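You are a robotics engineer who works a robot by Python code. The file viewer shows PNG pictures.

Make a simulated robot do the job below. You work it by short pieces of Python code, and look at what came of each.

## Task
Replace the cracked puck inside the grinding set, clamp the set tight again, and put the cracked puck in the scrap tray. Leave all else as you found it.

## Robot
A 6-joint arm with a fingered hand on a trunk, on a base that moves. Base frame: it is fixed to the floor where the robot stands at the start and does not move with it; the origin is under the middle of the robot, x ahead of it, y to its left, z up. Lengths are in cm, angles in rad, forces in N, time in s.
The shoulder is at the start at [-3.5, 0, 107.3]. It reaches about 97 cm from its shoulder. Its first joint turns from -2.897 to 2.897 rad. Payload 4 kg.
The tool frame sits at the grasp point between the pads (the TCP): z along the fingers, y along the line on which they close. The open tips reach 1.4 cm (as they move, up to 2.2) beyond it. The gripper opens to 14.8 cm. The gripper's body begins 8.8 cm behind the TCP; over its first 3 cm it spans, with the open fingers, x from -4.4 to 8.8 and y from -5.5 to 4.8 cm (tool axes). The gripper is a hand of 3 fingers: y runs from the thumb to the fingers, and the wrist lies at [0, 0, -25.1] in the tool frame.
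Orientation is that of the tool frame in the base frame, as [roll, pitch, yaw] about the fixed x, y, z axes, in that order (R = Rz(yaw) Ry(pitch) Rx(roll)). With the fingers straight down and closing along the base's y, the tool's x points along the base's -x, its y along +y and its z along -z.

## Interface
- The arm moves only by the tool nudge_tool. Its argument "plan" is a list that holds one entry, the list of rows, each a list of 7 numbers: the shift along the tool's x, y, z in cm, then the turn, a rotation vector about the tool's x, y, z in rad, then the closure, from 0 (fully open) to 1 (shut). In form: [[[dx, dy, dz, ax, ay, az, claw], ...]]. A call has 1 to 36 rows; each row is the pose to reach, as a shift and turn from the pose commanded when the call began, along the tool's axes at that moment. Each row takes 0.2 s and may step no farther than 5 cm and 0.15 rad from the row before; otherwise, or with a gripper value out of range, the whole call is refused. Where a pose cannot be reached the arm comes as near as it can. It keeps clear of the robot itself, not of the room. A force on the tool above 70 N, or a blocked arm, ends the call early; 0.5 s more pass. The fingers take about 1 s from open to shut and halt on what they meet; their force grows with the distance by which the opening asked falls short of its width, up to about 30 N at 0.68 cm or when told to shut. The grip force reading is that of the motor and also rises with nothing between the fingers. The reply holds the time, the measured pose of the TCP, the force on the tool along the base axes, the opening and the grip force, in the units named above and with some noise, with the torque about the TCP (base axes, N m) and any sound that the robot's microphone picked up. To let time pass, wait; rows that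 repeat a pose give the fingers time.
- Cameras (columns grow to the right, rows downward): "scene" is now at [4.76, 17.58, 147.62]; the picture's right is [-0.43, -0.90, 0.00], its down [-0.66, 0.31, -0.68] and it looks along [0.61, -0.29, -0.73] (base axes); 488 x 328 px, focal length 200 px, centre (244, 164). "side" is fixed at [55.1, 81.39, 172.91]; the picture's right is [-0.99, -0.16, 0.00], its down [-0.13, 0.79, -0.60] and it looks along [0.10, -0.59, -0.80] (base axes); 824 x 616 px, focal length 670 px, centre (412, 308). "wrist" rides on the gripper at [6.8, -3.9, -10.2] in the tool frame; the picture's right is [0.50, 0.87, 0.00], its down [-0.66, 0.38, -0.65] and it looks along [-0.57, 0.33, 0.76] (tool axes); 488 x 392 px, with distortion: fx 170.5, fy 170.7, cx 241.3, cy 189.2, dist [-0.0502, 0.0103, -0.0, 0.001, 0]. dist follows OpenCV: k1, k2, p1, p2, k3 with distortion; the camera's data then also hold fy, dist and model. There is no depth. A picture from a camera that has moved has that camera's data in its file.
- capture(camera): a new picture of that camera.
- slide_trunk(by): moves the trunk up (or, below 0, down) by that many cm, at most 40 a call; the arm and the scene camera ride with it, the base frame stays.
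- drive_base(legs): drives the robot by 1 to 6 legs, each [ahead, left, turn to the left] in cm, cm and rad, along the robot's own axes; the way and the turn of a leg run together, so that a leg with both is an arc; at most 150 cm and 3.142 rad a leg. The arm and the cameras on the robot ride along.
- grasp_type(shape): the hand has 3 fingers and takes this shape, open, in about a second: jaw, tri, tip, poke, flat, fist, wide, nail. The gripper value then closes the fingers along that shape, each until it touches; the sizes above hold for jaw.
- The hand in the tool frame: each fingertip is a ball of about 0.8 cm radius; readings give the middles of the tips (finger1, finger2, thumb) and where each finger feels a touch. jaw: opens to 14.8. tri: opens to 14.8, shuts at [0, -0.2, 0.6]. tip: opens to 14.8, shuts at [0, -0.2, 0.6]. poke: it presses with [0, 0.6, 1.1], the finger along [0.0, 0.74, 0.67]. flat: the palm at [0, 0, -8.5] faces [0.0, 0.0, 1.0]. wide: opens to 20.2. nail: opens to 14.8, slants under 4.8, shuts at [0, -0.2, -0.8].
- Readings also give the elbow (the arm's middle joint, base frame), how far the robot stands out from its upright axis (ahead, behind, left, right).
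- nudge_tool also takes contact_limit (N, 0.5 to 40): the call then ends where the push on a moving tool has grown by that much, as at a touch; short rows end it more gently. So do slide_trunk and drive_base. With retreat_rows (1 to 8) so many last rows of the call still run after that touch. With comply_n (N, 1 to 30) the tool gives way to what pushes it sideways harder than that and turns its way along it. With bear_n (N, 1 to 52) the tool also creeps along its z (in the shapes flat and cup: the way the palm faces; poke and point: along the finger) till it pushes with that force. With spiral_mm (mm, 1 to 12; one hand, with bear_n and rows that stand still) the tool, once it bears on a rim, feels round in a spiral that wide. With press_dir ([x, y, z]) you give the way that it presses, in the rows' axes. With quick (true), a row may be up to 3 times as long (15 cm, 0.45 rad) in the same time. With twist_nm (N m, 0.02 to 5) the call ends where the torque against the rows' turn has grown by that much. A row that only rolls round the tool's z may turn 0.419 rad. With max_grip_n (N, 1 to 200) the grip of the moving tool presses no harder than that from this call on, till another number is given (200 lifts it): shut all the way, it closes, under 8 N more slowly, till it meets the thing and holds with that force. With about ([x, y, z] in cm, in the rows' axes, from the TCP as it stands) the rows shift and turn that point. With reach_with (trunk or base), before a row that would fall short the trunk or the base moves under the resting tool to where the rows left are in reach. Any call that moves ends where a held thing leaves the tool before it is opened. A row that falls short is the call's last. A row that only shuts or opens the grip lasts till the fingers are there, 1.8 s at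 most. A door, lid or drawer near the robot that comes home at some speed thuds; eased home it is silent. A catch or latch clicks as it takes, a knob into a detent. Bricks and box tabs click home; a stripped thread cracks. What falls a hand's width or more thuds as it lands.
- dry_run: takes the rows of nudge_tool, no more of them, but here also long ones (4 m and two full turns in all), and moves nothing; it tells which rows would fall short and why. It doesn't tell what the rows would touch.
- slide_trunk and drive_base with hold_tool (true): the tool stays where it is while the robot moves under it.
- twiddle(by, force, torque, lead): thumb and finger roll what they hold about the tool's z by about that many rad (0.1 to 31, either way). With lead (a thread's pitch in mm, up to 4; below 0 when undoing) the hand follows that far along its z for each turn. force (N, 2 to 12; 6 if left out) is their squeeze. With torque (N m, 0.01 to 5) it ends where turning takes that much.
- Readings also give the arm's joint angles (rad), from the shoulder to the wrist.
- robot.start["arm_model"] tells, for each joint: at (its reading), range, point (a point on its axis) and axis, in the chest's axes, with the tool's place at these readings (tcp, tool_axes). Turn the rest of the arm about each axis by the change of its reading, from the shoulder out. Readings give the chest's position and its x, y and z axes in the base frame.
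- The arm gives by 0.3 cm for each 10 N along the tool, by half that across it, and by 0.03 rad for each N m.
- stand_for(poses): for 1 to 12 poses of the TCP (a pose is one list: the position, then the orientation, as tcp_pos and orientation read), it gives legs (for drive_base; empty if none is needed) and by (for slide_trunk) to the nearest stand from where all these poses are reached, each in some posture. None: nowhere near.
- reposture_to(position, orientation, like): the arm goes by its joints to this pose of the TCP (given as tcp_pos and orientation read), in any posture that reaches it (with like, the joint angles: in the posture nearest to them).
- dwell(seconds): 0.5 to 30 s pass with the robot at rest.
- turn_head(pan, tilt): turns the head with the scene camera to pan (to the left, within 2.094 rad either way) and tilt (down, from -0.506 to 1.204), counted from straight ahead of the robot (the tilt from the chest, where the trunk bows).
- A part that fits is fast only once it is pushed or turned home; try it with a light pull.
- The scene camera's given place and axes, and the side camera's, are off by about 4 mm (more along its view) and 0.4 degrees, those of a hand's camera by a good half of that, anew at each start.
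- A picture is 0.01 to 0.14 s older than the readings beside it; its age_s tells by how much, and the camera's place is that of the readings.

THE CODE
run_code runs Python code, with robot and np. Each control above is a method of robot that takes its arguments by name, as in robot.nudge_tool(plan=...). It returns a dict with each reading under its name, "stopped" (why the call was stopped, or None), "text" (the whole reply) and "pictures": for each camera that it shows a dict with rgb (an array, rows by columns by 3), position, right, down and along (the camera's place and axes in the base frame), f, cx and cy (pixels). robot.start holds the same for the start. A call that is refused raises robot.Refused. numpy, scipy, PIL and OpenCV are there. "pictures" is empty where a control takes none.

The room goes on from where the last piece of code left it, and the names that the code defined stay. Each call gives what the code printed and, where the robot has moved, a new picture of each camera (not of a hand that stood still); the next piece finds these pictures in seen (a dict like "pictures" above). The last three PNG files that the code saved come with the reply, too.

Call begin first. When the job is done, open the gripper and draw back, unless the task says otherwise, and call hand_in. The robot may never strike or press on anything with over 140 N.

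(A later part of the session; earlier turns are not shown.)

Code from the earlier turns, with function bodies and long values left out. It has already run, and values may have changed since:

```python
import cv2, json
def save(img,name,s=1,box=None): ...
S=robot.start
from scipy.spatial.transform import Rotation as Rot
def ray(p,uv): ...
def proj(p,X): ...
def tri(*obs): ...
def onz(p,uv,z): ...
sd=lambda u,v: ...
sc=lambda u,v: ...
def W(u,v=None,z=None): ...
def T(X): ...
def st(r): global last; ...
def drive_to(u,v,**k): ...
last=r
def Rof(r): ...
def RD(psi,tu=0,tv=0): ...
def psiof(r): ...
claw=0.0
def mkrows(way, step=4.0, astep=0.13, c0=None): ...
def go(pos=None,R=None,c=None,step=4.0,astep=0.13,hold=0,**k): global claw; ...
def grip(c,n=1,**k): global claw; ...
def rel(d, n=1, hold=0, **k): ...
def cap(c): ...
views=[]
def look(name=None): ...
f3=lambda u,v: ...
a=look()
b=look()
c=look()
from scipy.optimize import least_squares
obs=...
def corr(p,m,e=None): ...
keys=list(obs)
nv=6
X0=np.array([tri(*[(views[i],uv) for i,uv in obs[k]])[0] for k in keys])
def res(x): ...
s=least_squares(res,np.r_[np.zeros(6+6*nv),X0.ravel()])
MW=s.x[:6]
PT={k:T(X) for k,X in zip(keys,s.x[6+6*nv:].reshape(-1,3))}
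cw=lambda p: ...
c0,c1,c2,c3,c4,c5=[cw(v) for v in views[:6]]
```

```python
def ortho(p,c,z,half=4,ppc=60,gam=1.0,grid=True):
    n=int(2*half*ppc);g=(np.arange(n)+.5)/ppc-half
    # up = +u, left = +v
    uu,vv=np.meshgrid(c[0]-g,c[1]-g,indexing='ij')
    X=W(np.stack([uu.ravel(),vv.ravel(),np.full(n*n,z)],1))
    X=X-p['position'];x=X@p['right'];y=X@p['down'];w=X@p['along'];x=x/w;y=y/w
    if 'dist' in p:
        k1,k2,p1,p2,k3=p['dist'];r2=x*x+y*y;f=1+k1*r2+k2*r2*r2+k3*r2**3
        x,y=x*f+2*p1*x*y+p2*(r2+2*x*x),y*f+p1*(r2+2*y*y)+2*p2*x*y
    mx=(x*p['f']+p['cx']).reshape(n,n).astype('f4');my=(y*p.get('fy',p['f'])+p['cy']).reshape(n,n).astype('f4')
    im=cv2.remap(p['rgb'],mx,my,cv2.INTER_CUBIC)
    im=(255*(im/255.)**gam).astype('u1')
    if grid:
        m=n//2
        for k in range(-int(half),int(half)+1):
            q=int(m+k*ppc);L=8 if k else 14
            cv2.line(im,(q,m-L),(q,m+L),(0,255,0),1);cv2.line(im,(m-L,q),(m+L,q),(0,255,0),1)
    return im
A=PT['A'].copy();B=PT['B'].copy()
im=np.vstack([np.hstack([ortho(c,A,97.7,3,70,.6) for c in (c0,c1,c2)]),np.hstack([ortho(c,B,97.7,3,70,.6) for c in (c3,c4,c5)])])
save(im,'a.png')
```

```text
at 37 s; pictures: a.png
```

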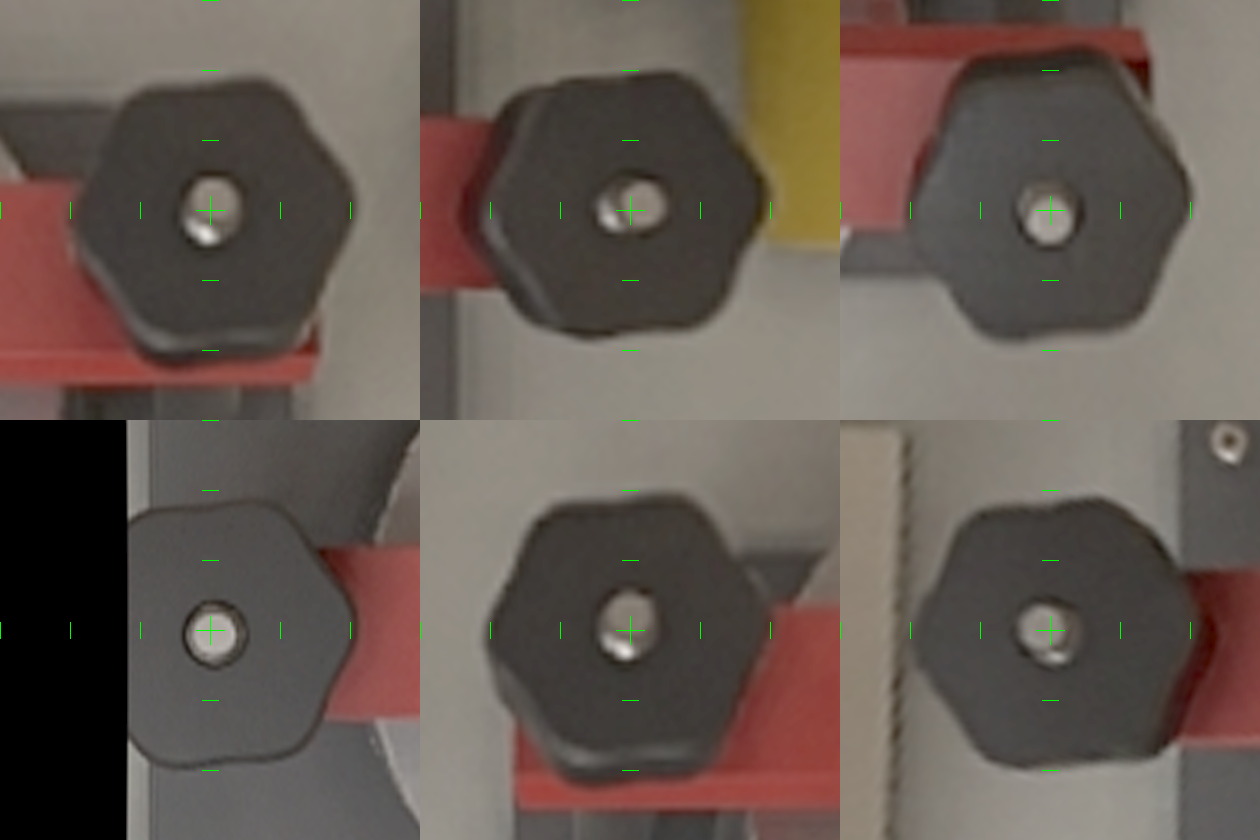

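```python
def pos(): return T(last['tcp_pos'])
def fine(p,R,tol=0.06,n=3,**k):
    if np.isscalar(R): R=RD(R)
    for i in range(n):
        e=np.linalg.norm(pos()-p);a=Rot.from_matrix(Rof(last).T@R).magnitude()
        if e<tol and a<0.006: break
        r=go(p,R,hold=1,**k)
        if r['stopped']: return r
    return last
ps=np.radians(-26)
go([B[0],B[1],100.5],ps,0.6);fine([B[0],B[1],100.5],ps)
go([B[0],B[1],97.7],ps,step=1,contact_limit=4);fine([B[0],B[1],97.7],ps,contact_limit=4)
r=grip(1.0,2,max_grip_n=6);print(r['text'])
```

```text
t 39.2 stop None | tcpT [ 56.52 -15.67 100.49] ori [3.137, 0.005, 3.107] F [-0.38  0.61  0.5 ] M [-0.01  0.    0.  ] w 5.93 gf 0.1
t 39.9 stop None | tcpT [ 56.74 -15.76 100.51] ori [3.139, -0.004, 3.117] F [-0.23  0.21  0.2 ] M [0.   0.01 0.  ] w 5.98 gf 0.1
t 40.3 stop None | tcpT [ 56.57 -15.93 100.51] ori [-3.135, -0.002, 3.107] F [-0.38  0.61 -0.2 ] M [-0.01  0.02  0.  ] w 5.98 gf 0.1
t 40.8 stop None | tcpT [ 56.71 -15.86 100.43] ori [3.139, 0.003, 3.117] F [ 0.14 -0.17 -0.2 ] M [-0.01  0.    0.  ] w 5.98 gf 0.0
t 42.4 stop None | tcpT [ 56.62 -15.79  97.74] ori [3.139, 0.003, 3.11] F [-0.06  0.36 -0.8 ] M [ 0.02  0.02 -0.01] w 5.98 gf 0.1
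t 42.9 stop None | tcpT [ 56.66 -15.94  97.81] ori [3.141, -0.005, 3.108] F [-0.19  0.31  0.5 ] M [ 0.   -0.01  0.  ] w 5.98 gf 0.1
t 43.6 stop None | tcpT [ 56.59 -15.83  97.58] ori [3.141, 0.004, 3.118] F [0.08 0.18 0.3 ] M [0.   0.01 0.02] w 5.98 gf 0.0
t 44.4 stop None | tcpT [ 56.65 -16.01  97.74] ori [-3.139, 0.0, 3.11] F [-0.13 -0.05  0.4 ] M [-0.01  0.    0.  ] w 5.98 gf 0.1
t 46.1 stop None | tcpT [ 56.65 -16.03  97.71] ori [-3.137, 0.0, 3.11] F [-0.4  -1.13 -0.6 ] M [ 0.01  0.   -0.04] w 3.73 gf 5.8
time_s: 46.1
tcp_pos: [58.23, 8.7, 97.71]
orientation: [-3.137, 0.0, 3.11]
ft_force: [0.1, -1.2, -0.6]
mean force: [0.15, -0.26, 0.25]
wrist_torque: [0.01, 0.01, -0.04]
grip_width: 3.73
grip_force: 5.8
shape: tip
fingertips: [[2.31, 1.41, 0.51], [-2.23, 1.28, 0.6], [0.02, -2.57, 0.63]]
touch: [[1.85, 0.99, 0.51], [-1.68, 1.06, 0.54], [0.02, -2.04, 0.6]]
joint angles: [-0.29, 0.096, 0.0, 2.023, -0.066, 0.866, -0.787]
elbow: [37.15, -10.72, 142.26]
joints allow a turn about the tool's z of: [3.665, -2.094]
trunk travel left (down, up): [-22.5, 9.2]
robot x, y, heading: [29.22, -16.46, 0.422]
stands out: [43.5, 30.2, 35.6, 26.0]
chest position: [23.33, -19.08, 107.79]
chest axes: [[0.899, 0.4042, -0.1686], [-0.4101, 0.9121, 0.0001], [0.1538, 0.0691, 0.9857]]
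head pan, tilt: [-0.351, 0.801]
at 46 s; pictures: scene, wrist, side
```

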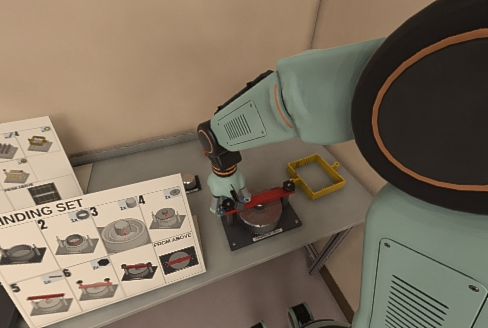

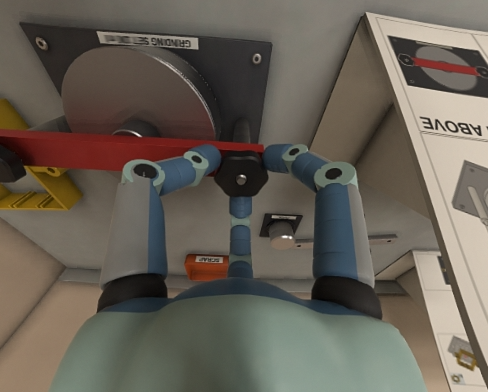

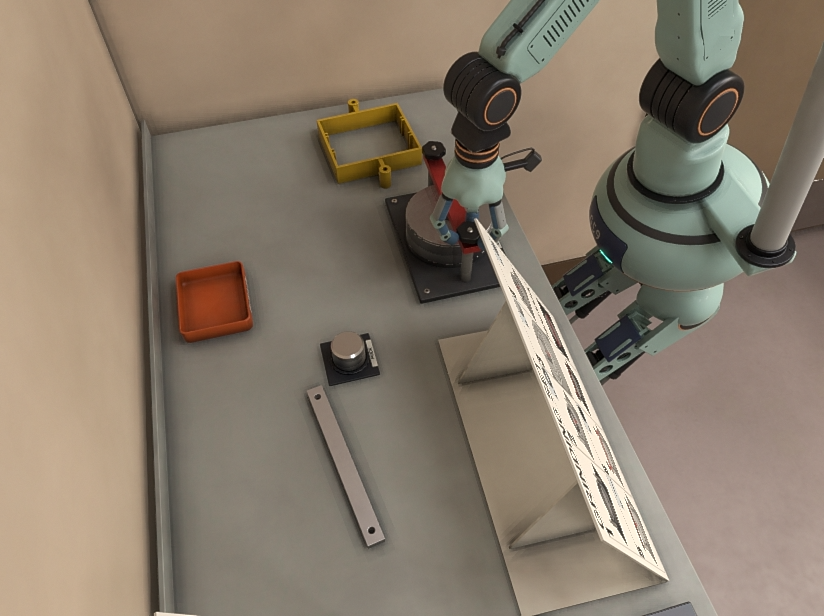

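```python
rel([0,0.12,0])
r=grip(1.0,3,max_grip_n=30);print(r['fingertips'],r.get('touch'))
def turn(a,dz=0,n=1,hold=0,**k):
    # a>0: anticlockwise seen from above; dz>0 up
    rows=[[0,0,float(-dz*i/n),0,0,float(-a*i/n),float(claw)] for i in range(1,n+1)]
    return st(robot.nudge_tool(plan=[rows+[rows[-1]]*hold],**k))
for i in range(10):
    r=turn(0.04,twist_nm=1.5)
    if r['stopped']: print(r['text']);break
print(r['fingertips'])
```

```text
t 46.6 stop None | tcpT [ 56.66 -16.01  97.7 ] ori [-3.137, 0.0, 3.109] F [ 0.36 -2.36 -0.8 ] M [-0.03  0.   -0.03] w 3.77 gf 5.8
t 47.3 stop None | tcpT [ 56.73 -15.89  97.64] ori [-3.137, 0.0, 3.109] F [-0.63 -2.13  0.5 ] M [-0.04  0.02 -0.02] w 3.65 gf 30.1
[[2.28, 1.27, 0.49], [-2.04, 1.2, 0.49], [0.04, -2.46, 0.46]] [[1.77, 0.96, 0.48], [-1.54, 1.02, 0.56], [-0.1, -2.0, 0.49]]
t 47.8 stop None | tcpT [ 56.73 -15.89  97.64] ori [-3.133, -0.003, 3.141] F [-1.51 -3.6   0.6 ] M [-0.05  0.01 -0.06] w 3.66 gf 29.9
t 48.2 stop None | tcpT [ 56.72 -15.88  97.64] ori [-3.135, -0.002, -3.099] F [ 1.5  -3.97  0.8 ] M [-0.02 -0.   -0.02] w 3.66 gf 30.1
t 48.6 stop None | tcpT [ 56.73 -15.89  97.64] ori [-3.139, -0.003, -3.058] F [-1.1  -2.68  0.1 ] M [-0.04 -0.   -0.04] w 3.66 gf 30.2
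t 49.2 stop None | tcpT [ 56.73 -15.88  97.64] ori [-3.134, -0.004, -3.014] F [ 0.21 -3.17 -1.  ] M [-0.04 -0.01 -0.05] w 3.66 gf 30.2
t 49.6 stop None | tcpT [ 56.72 -15.87  97.64] ori [-3.134, -0.003, -2.982] F [ 0.69 -3.82 -0.3 ] M [-0.03 -0.04 -0.05] w 3.66 gf 29.2
t 50.0 stop None | tcpT [ 56.72 -15.87  97.65] ori [-3.14, -0.002, -2.937] F [-1.66 -3.2  -0.3 ] M [-0.06  0.04 -0.05] w 3.66 gf 29.8
t 50.5 stop None | tcpT [ 56.7  -15.85  97.65] ori [-3.134, -0.002, -2.898] F [ 0.6  -3.78 -0.8 ] M [-0.07 -0.05 -0.03] w 3.66 gf 29.7
t 51.0 stop None | tcpT [ 56.71 -15.85  97.63] ori [-3.133, -0.003, -2.863] F [-0.31 -3.37 -0.7 ] M [-0.06  0.01 -0.05] w 3.66 gf 29.6
t 51.4 stop None | tcpT [ 56.71 -15.85  97.63] ori [-3.14, -0.003, -2.817] F [-1.13 -3.   -0.4 ] M [-0.11 -0.02 -0.04] w 3.66 gf 30.1
t 51.9 stop None | tcpT [ 56.71 -15.85  97.63] ori [-3.137, -0.005, -2.777] F [-1.71 -2.08  0.3 ] M [-0.01 -0.03 -0.03] w 3.66 gf 29.7
[[2.19, 1.13, 0.39], [-2.07, 1.19, 0.51], [0.04, -2.46, 0.46]]
at 52 s; pictures: scene, wrist, side
```

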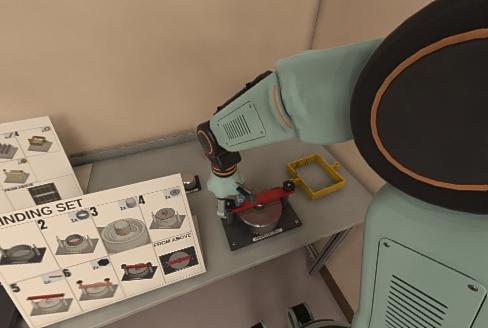

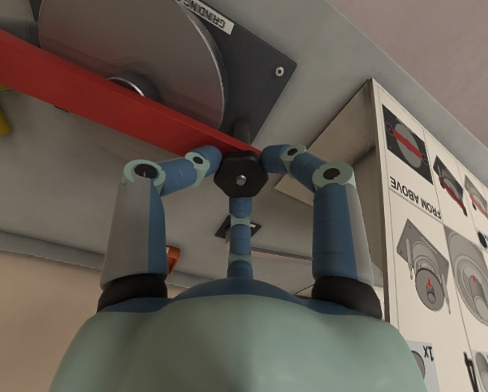

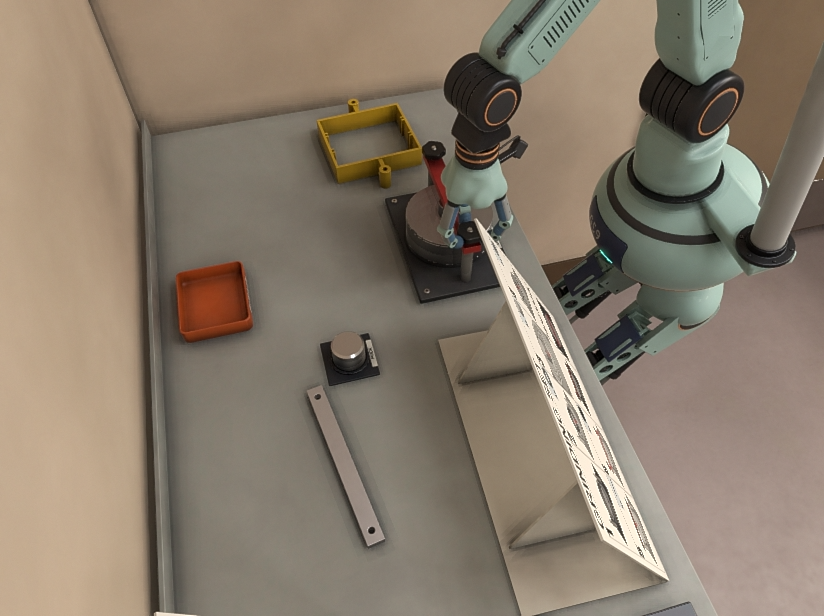

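```python
rel([-0.03,-0.08,0])
grip(1.0,2,max_grip_n=8)
pre=cw(look())
r=st(robot.twiddle(by=-6.28,lead=-1.25,force=6));print(r['text'])
post=cw(look())
save(np.hstack([ortho(c,B,97.7,3,70,.6) for c in (pre,post)]),'a.png')
```

```text
t 52.5 stop None | tcpT [ 56.7  -15.86  97.63] ori [-3.136, -0.002, -2.775] F [ 2.09 -1.93  0.1 ] M [-0.01  0.   -0.04] w 3.66 gf 30.2
t 53.4 stop None | tcpT [ 56.69 -15.91  97.75] ori [-3.14, -0.001, -2.774] F [ 2.77 -0.92  1.2 ] M [-0.03  0.01  0.  ] w 3.65 gf 9.0
t 53.9 stop None | tcpT [ 56.67 -15.91  97.76] ori [-3.14, -0.001, -2.774] F [2.77 0.06 2.2 ] M [-0.02 -0.02  0.01] w 3.66 gf 8.1
t 84.6 stop None | tcpT [ 56.63 -15.95  97.85] ori [-3.132, -0.005, -2.779] F [0.24 0.77 0.  ] M [ 0.01 -0.    0.03] w 4.89 gf 0.0
time_s: 84.6
tcp_pos: [58.18, 8.77, 97.85]
orientation: [-3.132, -0.005, -2.779]
ft_force: [-0.1, 0.8, 0.0]
mean force: [0.07, 0.08, -0.08]
wrist_torque: [0.01, 0.0, 0.03]
grip_width: 4.89
grip_force: 0.0
shape: tip
fingertips: [[2.82, 1.76, 0.57], [-2.96, 1.7, 0.57], [-0.04, -3.31, 0.61]]
joint angles: [-0.293, 0.094, 0.0, 2.023, -0.072, 0.873, -1.173]
elbow: [37.02, -10.6, 142.57]
trunk travel left (down, up): [-22.5, 9.2]
robot x, y, heading: [29.22, -16.46, 0.422]
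stands out: [43.5, 30.2, 35.6, 26.0]
chest position: [23.16, -18.97, 107.81]
chest axes: [[0.899, 0.4042, -0.1686], [-0.4101, 0.9121, 0.0], [0.1538, 0.0691, 0.9857]]
head pan, tilt: [-0.351, 0.801]
fingers rolled: -6.283
strokes: 3
t 85.1 stop None | tcpT [ 56.63 -15.95  97.85] ori [-3.132, -0.005, -2.779] F [ 0.31 -0.03  0.9 ] M [ 0.01 -0.05  0.02] w 4.89 gf 0.1
at 85 s; pictures: scene, wrist, side, a.png
```

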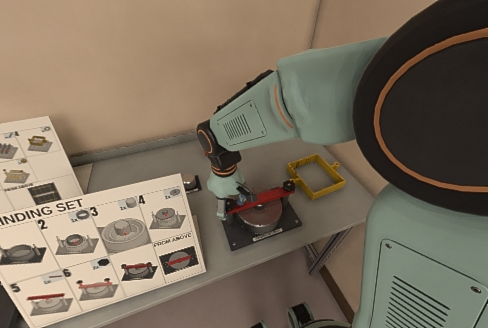

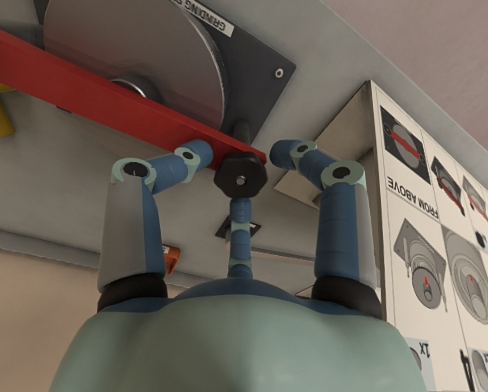

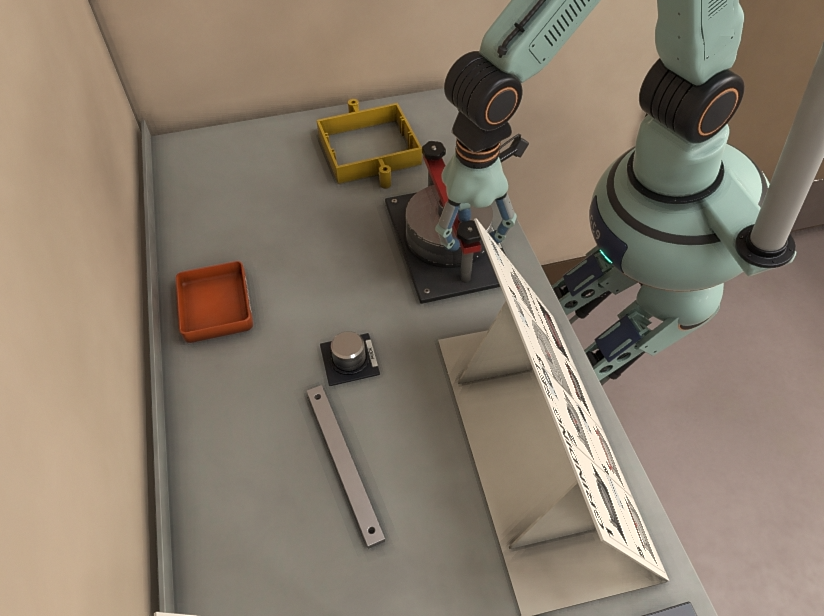

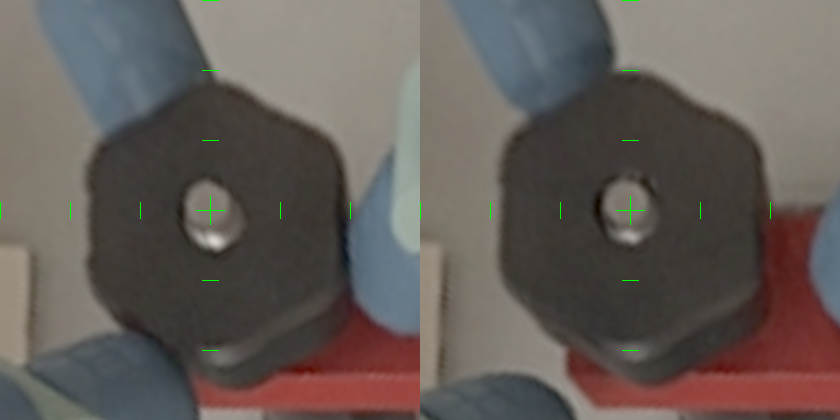

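```python
import time
t0=time.time()
r=st(robot.twiddle(by=-18.85,lead=-1.25,force=6));print(r['text'])
print(time.time()-t0)
post2=cw(look())
save(np.hstack([ortho(c,B,97.7,3,70,.6) for c in (pre,post,post2)]),'a.png')
sdn=cap('side')
d=np.abs(sdn['rgb'].astype(int)-S['pictures']['side']['rgb']).max(2);save(np.clip(d*4,0,255).astype('u1'),'b.png')
```

```text
t 155.0 stop it has come off its thread and is still held | tcpT [ 56.49 -15.87  98.56] ori [-3.136, -0.006, -1.388] F [-0.83 -0.39 -1.3 ] M [-0.01 -0.    0.01] w 3.75 gf 4.3
time_s: 155.0
tcp_pos: [58.02, 8.78, 98.56]
orientation: [-3.136, -0.006, -1.388]
ft_force: [-0.6, -0.7, -1.3]
wrist_torque: [-0.01, -0.01, 0.01]
grip_width: 3.75
grip_force: 4.3
shape: tip
fingertips: [[2.18, 1.23, 0.61], [-2.16, 1.2, 0.57], [-0.03, -2.6, 0.59]]
touch: [[1.87, 1.04, 0.58], [-1.64, 1.03, 0.62], [-0.03, -2.04, 0.53]]
joint angles: [-0.298, 0.08, 0.0, 2.018, -0.077, 0.88, -2.559]
elbow: [36.57, -10.85, 142.86]
trunk travel left (down, up): [-22.5, 9.2]
robot x, y, heading: [29.22, -16.46, 0.422]
stands out: [43.7, 30.2, 35.6, 26.0]
chest position: [23.16, -18.98, 107.81]
chest axes: [[0.899, 0.4042, -0.1685], [-0.4101, 0.9121, 0.0], [0.1537, 0.0691, 0.9857]]
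head pan, tilt: [-0.351, 0.801]
fingers rolled: -17.104
strokes: 6
stopped: it has come off its thread and is still held
35.74767255783081
t 155.5 stop None | tcpT [ 56.5  -15.86  98.54] ori [-3.136, -0.006, -1.388] F [ 0.17  0.14 -1.2 ] M [ 0.02 -0.01 -0.03] w 3.84 gf 5.5
at 155 s; pictures: scene, wrist, side, a.png, b.png
```

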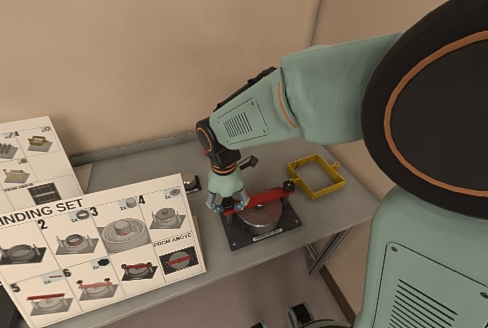

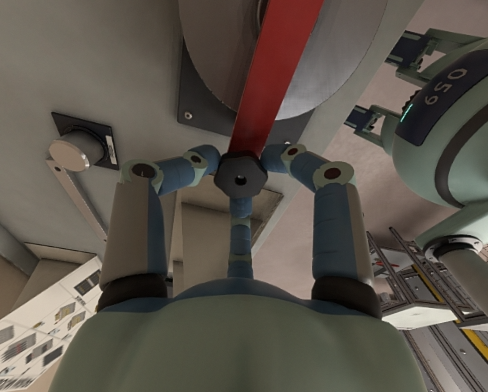

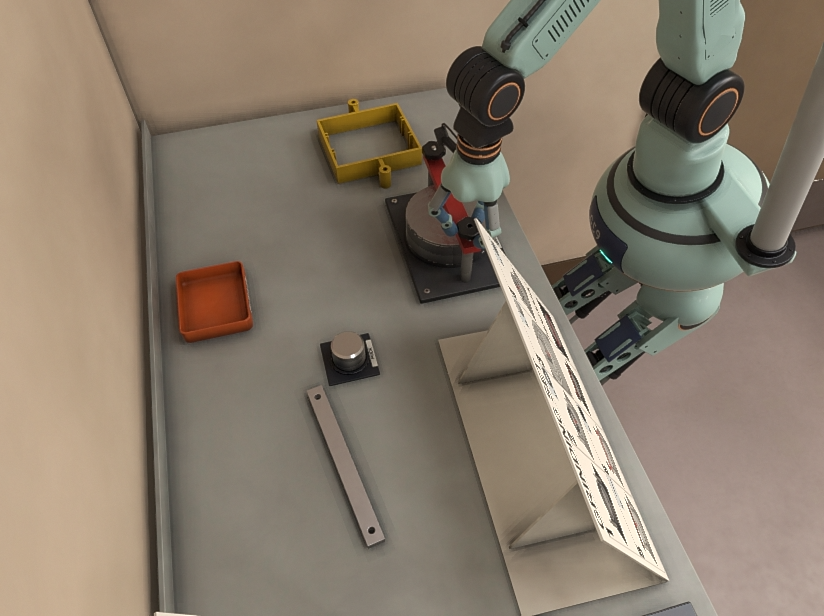

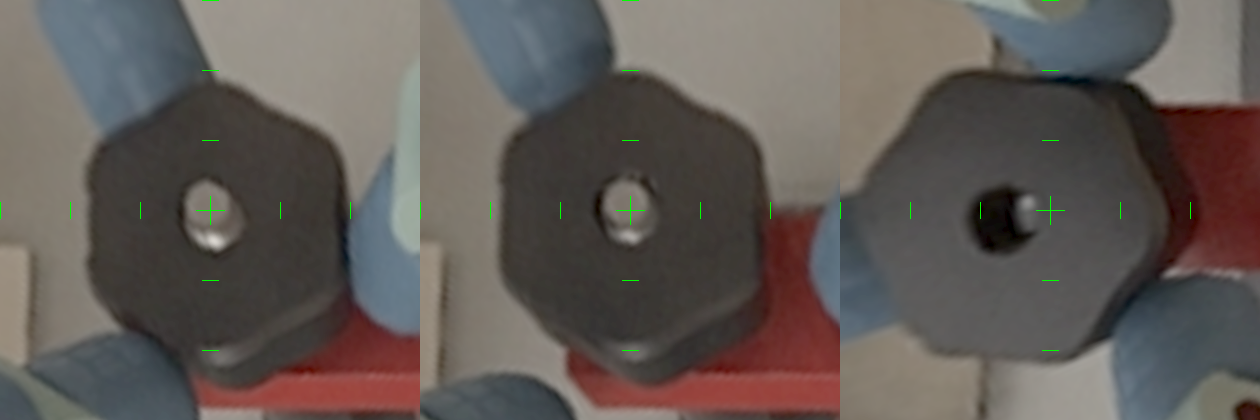

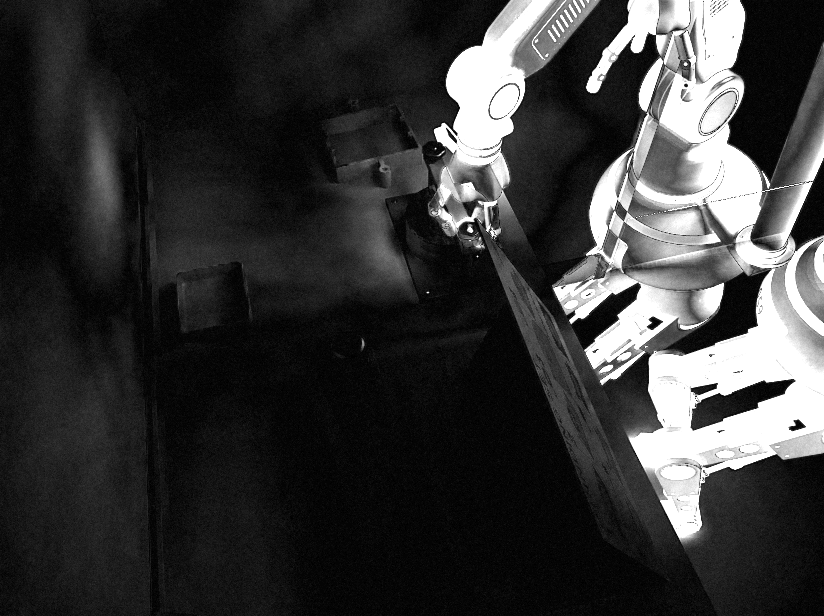

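```python
claw=1.0
grip(1.0,1,max_grip_n=8)
r=rel([0,0,3.0],n=6,contact_limit=8)
print(r.get('touch'))
a=look()
r=go([60,-17,104],np.radians(-26))
b=look()
save(a['rgb'],'a.png',6,(170,100,320,230));save(b['rgb'],'b.png',6,(170,60,340,230))
save(cap('side')['rgb'],'c.png',8,(410,170,530,290))
```

```text
t 155.7 stop None | tcpT [ 56.5  -15.86  98.55] ori [-3.136, -0.006, -1.388] F [-0.45 -0.02  0.3 ] M [ 0.02  0.01 -0.01] w 3.84 gf 5.5
t 157.3 stop None | tcpT [ 56.65 -15.84 101.6 ] ori [-3.134, -0.006, -1.388] F [-0.38 -0.6  -0.2 ] M [ 0.03 -0.01 -0.03] w 3.85 gf 5.5
[[1.82, 0.83, 0.52], [-1.74, 0.99, 0.63], [-0.13, -2.15, 0.5]]
t 157.8 stop None | tcpT [ 56.64 -15.83 101.6 ] ori [-3.136, -0.006, -1.388] F [ 0.13  0.05 -0.2 ] M [ 0.03  0.02 -0.01] w 3.85 gf 6.2
t 161.0 stop None | tcpT [ 59.87 -16.98 104.06] ori [-3.141, -0.003, 3.112] F [ 0.17 -0.84  0.3 ] M [-0.01 -0.04 -0.01] w 3.65 gf 5.3
t 161.5 stop None | tcpT [ 59.91 -16.99 104.02] ori [-3.141, -0.003, 3.117] F [-1.41 -0.46 -0.1 ] M [-0.    0.01  0.01] w 3.65 gf 5.9
at 161 s; pictures: scene, wrist, side, a.png, b.png, c.png
```

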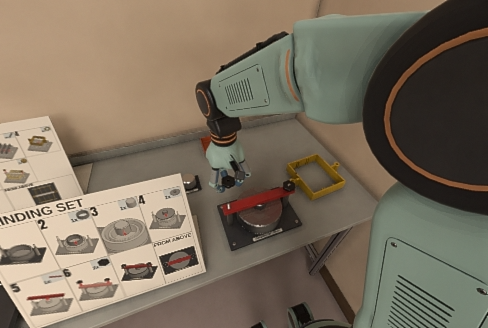

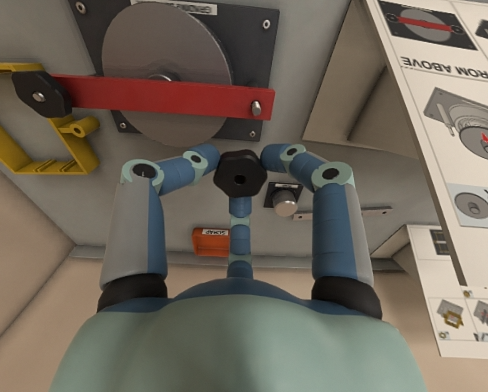

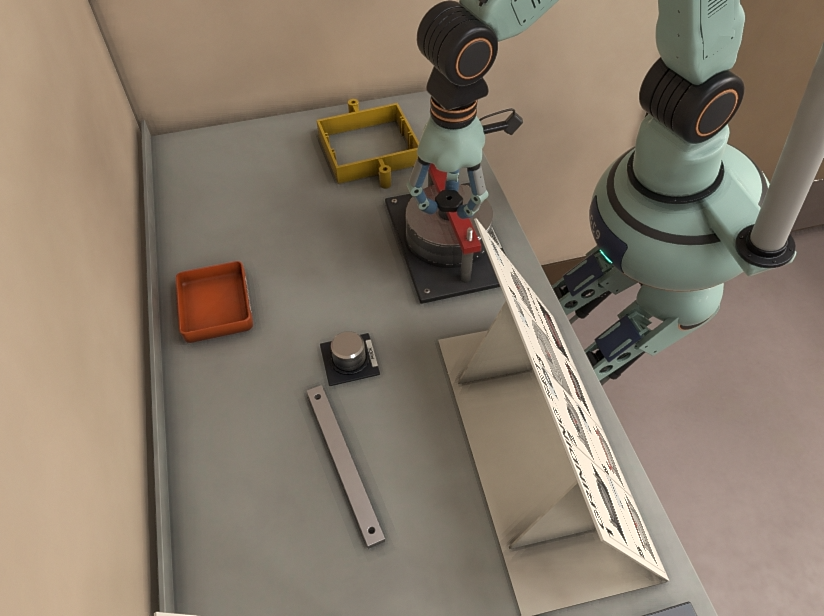

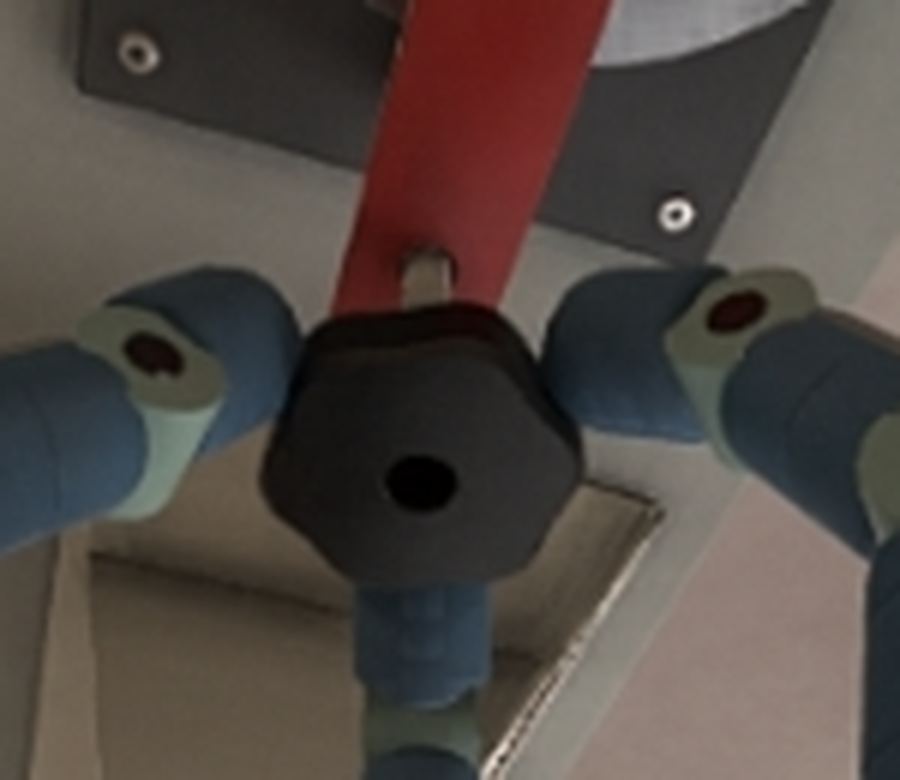

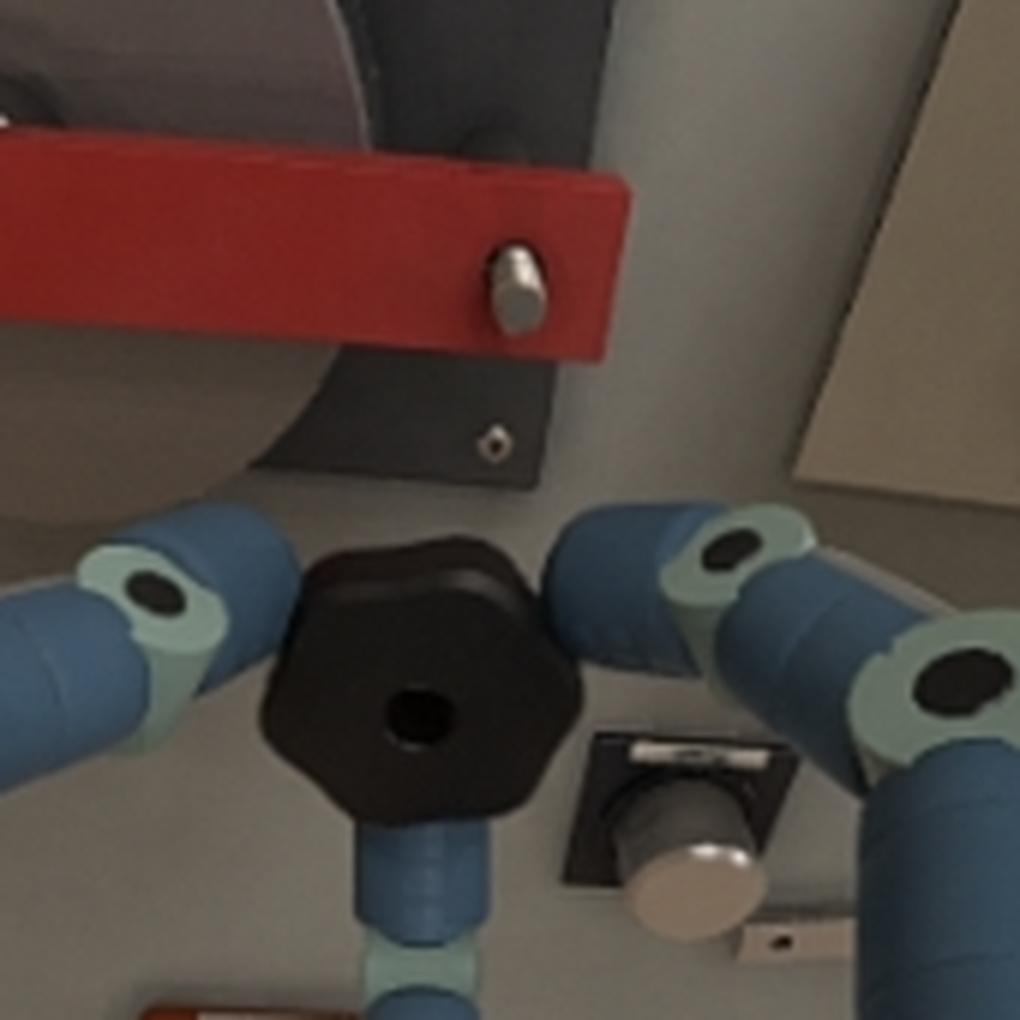

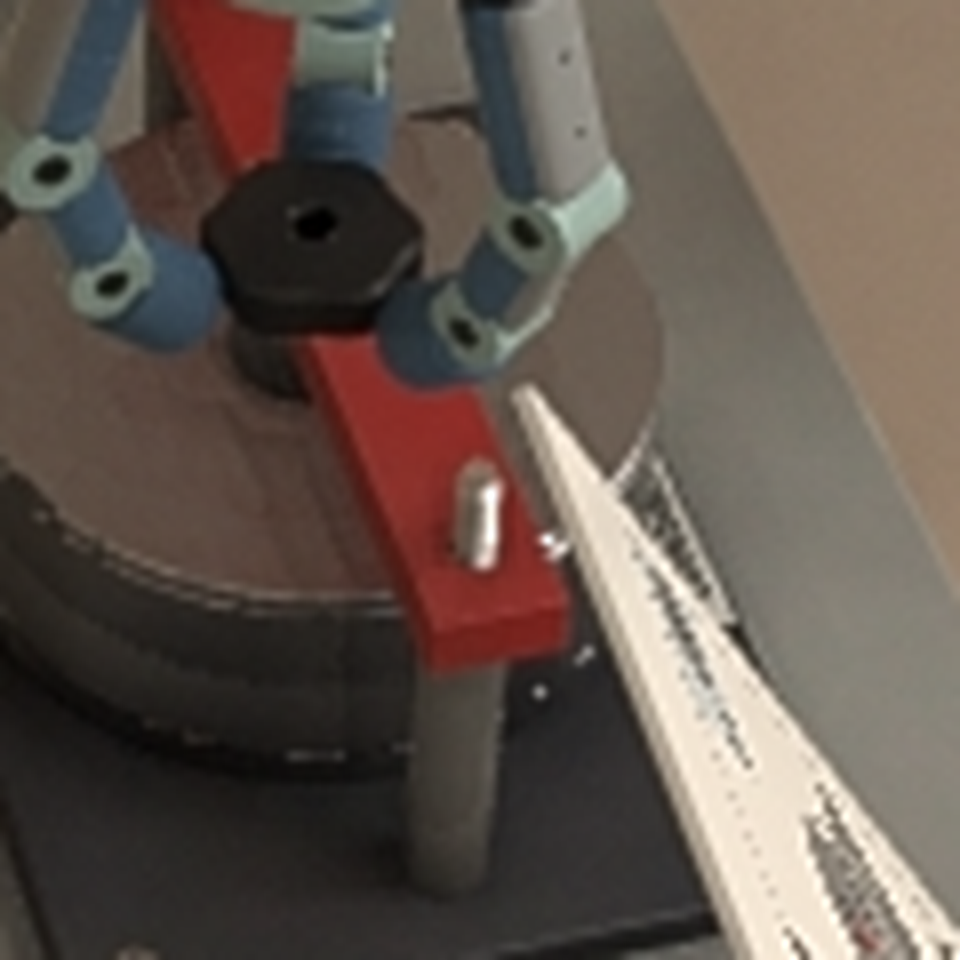

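```python
def dry(p,R):
    if np.isscalar(R): R=RD(R)
    rows=mkrows([(p,R,None)],step=20,astep=0.5)
    return robot.dry_run(plan=[rows])['text']
for q in [(70,-13.5,87),(80,-17,87),(78,-39.5,87),(78.6,-5.1,88),(78.6,-5.1,100),(84,-30,87)]:
    print(q,dry(q,np.radians(-26)))
KB=np.array([70.5,-14.0])
go([*KB,103],np.radians(-26))
go([*KB,89],np.radians(-26),step=2.5,contact_limit=6)
r=rel([0,0,-3],n=20,contact_limit=2);print(r['text'])
```

```text
(70, -13.5, 87) every row is in reach
fingertips at the last pose, as now bent (base frame): [[67.4, 17.9, 86.4], [71.8, 17.6, 86.5], [69.5, 13.8, 86.5]]
(80, -17, 87) every row is in reach
fingertips at the last pose, as now bent (base frame): [[78.0, 18.7, 86.5], [82.4, 18.5, 86.5], [80.0, 14.7, 86.5]]
(78, -39.5, 87) every row is in reach
fingertips at the last pose, as now bent (base frame): [[85.3, -2.6, 86.5], [89.7, -2.9, 86.6], [87.4, -6.7, 86.5]]
(78.6, -5.1, 88) every row is in reach
fingertips at the last pose, as now bent (base frame): [[71.8, 29.0, 87.5], [76.2, 28.8, 87.5], [73.9, 25.0, 87.5]]
(78.6, -5.1, 100) every row is in reach
fingertips at the last pose, as now bent (base frame): [[71.8, 29.0, 99.5], [76.2, 28.8, 99.5], [73.8, 25.0, 99.5]]
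(84, -30, 87) every row is in reach
fingertips at the last pose, as now bent (base frame): [[86.9, 8.5, 86.5], [91.3, 8.2, 86.6], [89.0, 4.4, 86.5]]
t 162.5 stop None | tcpT [ 70.56 -14.19 103.04] ori [-3.139, 0.005, 3.107] F [-0.83 -0.39 -0.9 ] M [-0.02 -0.01  0.02] w 3.63 gf 7.7
t 168.5 stop None | tcpT [ 70.4  -13.67  89.12] ori [-3.141, -0.003, 3.107] F [-0.96  0.54 -0.9 ] M [-0.   -0.03 -0.01] w 3.63 gf 8.1
t 172.5 stop stopped in row 17: the force on the tool changed by as much as was asked; the commanded pose now lies on the row's line, as far along as the tool got | tcpT [ 70.58 -13.8   86.69] ori [-3.141, -0.003, 3.107] F [-0.11  0.49  0.  ] M [0.03 0.02 0.  ] w 3.7 gf 8.0
time_s: 172.5
tcp_pos: [70.01, 16.47, 86.69]
orientation: [-3.141, -0.003, 3.107]
ft_force: [-0.3, 0.4, 0.0]
wrist_torque: [0.02, 0.03, 0.0]
grip_width: 3.7
grip_force: 8.0
shape: tip
fingertips: [[2.24, 1.19, 0.53], [-2.07, 1.17, 0.6], [-0.01, -2.67, 0.49]]
touch: [[1.84, 0.86, 0.51], [-1.58, 0.98, 0.61], [-0.17, -2.0, 0.44]]
joint angles: [-0.244, 0.571, 0.0, 1.587, -0.054, 0.822, -0.836]
elbow: [48.51, -1.46, 132.35]
joints allow a turn about the tool's z of: [3.84, -2.094]
trunk travel left (down, up): [-22.5, 9.2]
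robot x, y, heading: [29.22, -16.46, 0.422]
stands out: [57.3, 30.2, 35.6, 26.0]
chest position: [23.16, -18.98, 107.81]
chest axes: [[0.899, 0.4042, -0.1686], [-0.4101, 0.9121, 0.0], [0.1538, 0.0691, 0.9857]]
head pan, tilt: [-0.351, 0.801]
stopped in row 17: the force on the tool changed by as much as was asked; the commanded pose now lies on the row's line, as far along as the tool got
at 172 s; pictures: scene, wrist, side
```

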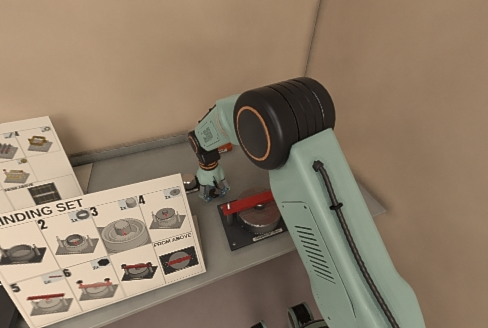

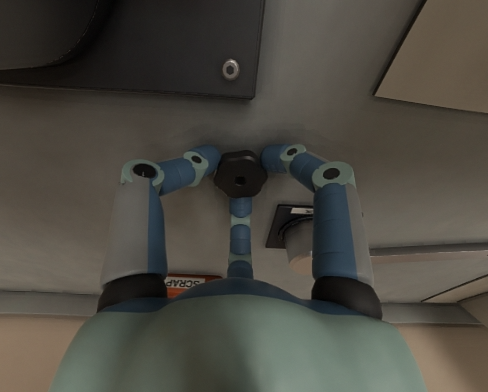

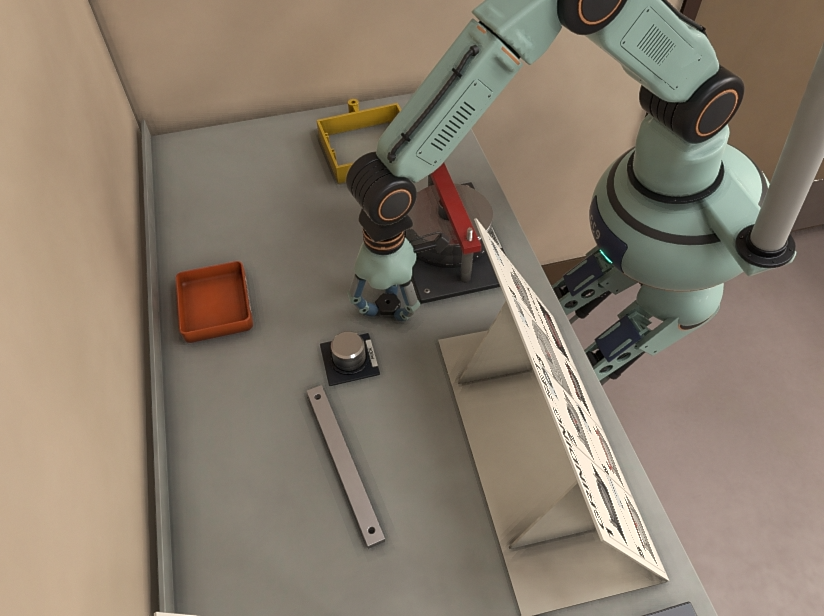

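```python
def mf(s=0.6):
    r=robot.dwell(seconds=s);globals().__setitem__('last',r)
    f=T(r.get('mean force',r['ft_force']));print('  pos',pos(),'meanF',f,'M',T(r['wrist_torque']));return f
mf()
for i in range(4):
    r=rel([0,0,-0.08]);f=mf()
    if f[2]>1.5:break
```

```text
pos [ 70.58 -13.8   86.69] meanF [ 0.08 -0.02  0.49] M [-0.01 -0.05  0.03]
t 173.4 stop None | tcpT [ 70.58 -13.8   86.69] ori [-3.141, -0.003, 3.107] F [ 0.16  0.36 -0.1 ] M [ 0.   -0.02  0.01] w 3.7 gf 7.9
  pos [ 70.58 -13.8   86.69] meanF [ 0.31 -0.14  0.75] M [-0.02  0.02  0.02]
t 174.5 stop None | tcpT [ 70.53 -13.9   86.61] ori [-3.141, -0.003, 3.107] F [ 0.46 -0.21  1.  ] M [-0.02 -0.02  0.  ] w 3.73 gf 7.9
  pos [ 70.53 -13.88  86.61] meanF [-0.12 -0.76  1.9 ] M [-0.04  0.04  0.  ]
at 175 s; pictures: scene, wrist, side
```

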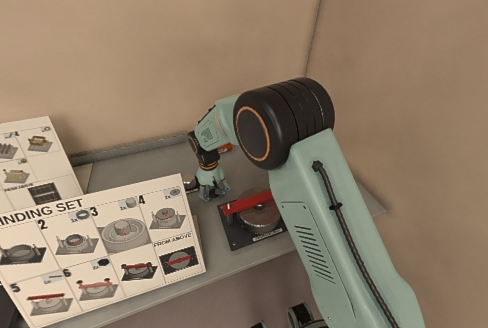

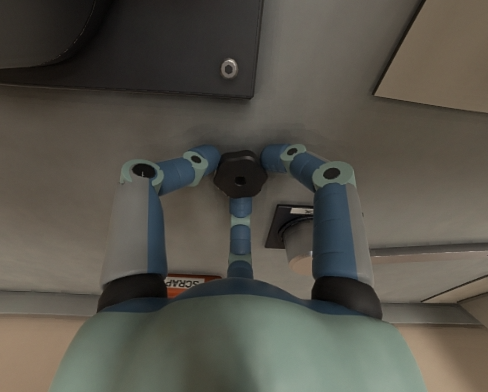

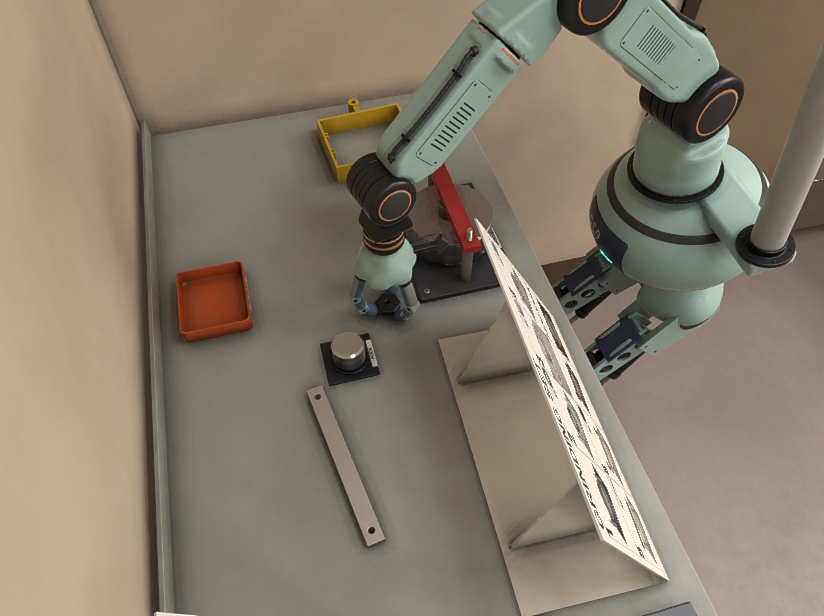

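```python
KB=pos().copy();psKB=psiof(last)
grip(0.62,2)
rel([0,0,3],n=3)
kb1=look()
go([KB[0],KB[1],103],None)
go([A[0],A[1],102],ps)
go([A[0],A[1],100],ps,hold=1)
ka0=look()
go([A[0],A[1],97.7],ps,step=1,contact_limit=4)
r=grip(1.0,2,max_grip_n=6);print(r['fingertips'],r.get('touch'));mf()
save(kb1['rgb'],'a.png',6,(170,80,320,230))
```

```text
t 176.4 stop None | tcpT [ 70.56 -13.78  86.43] ori [-3.141, -0.003, 3.107] F [-0.05 -1.08  0.3 ] M [-0.03 -0.01  0.  ] w 5.72 gf 0.1
t 177.4 stop None | tcpT [ 70.55 -13.93  89.51] ori [3.139, 0.001, 3.115] F [-0.71  0.87 -0.4 ] M [-0.03  0.03 -0.03] w 5.72 gf 0.0
t 177.9 stop None | tcpT [ 70.56 -13.92  89.46] ori [3.139, -0.001, 3.115] F [ 0.62  0.16 -1.3 ] M [ 0.04 -0.02  0.  ] w 5.72 gf 0.1
t 179.1 stop None | tcpT [ 70.51 -13.77 103.22] ori [3.139, 0.001, 3.115] F [ 0.78 -0.46 -0.5 ] M [0.01 0.   0.  ] w 5.72 gf 0.1
t 180.9 stop None | tcpT [ 56.69 -35.88 101.84] ori [3.138, 0.0, 3.107] F [-0.01  0.22 -0.8 ] M [ 0.   -0.01  0.01] w 5.72 gf 0.0
t 181.6 stop None | tcpT [ 56.74 -35.78 100.01] ori [3.14, 0.003, 3.116] F [-0.93 -0.13  0.2 ] M [-0.01  0.03  0.02] w 5.72 gf 0.1
t 182.1 stop None | tcpT [ 56.77 -35.78 100.  ] ori [3.14, 0.003, 3.116] F [-0.12 -0.27 -0.4 ] M [ 0.01  0.02 -0.02] w 5.72 gf 0.0
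t 183.5 stop None | tcpT [ 56.58 -35.84  97.75] ori [-3.137, -0.006, 3.108] F [-0.23  0.21  0.2 ] M [-0.03 -0.01 -0.02] w 5.72 gf 0.0
t 185.0 stop None | tcpT [ 56.61 -35.83  97.73] ori [-3.137, -0.006, 3.108] F [0.2  0.68 0.4 ] M [-0.02 -0.05 -0.01] w 3.9 gf 4.1
[[2.11, 1.3, 0.52], [-2.23, 1.28, 0.66], [0.0, -2.69, 0.62]] [[1.72, 0.92, 0.44], [-1.82, 1.1, 0.58], [-0.15, -2.06, 0.47]]
  pos [ 56.61 -35.83  97.73] meanF [ 0.3   0.62 -0.14] M [-0.02 -0.02 -0.01]
at 186 s; pictures: scene, wrist, side, a.png
```

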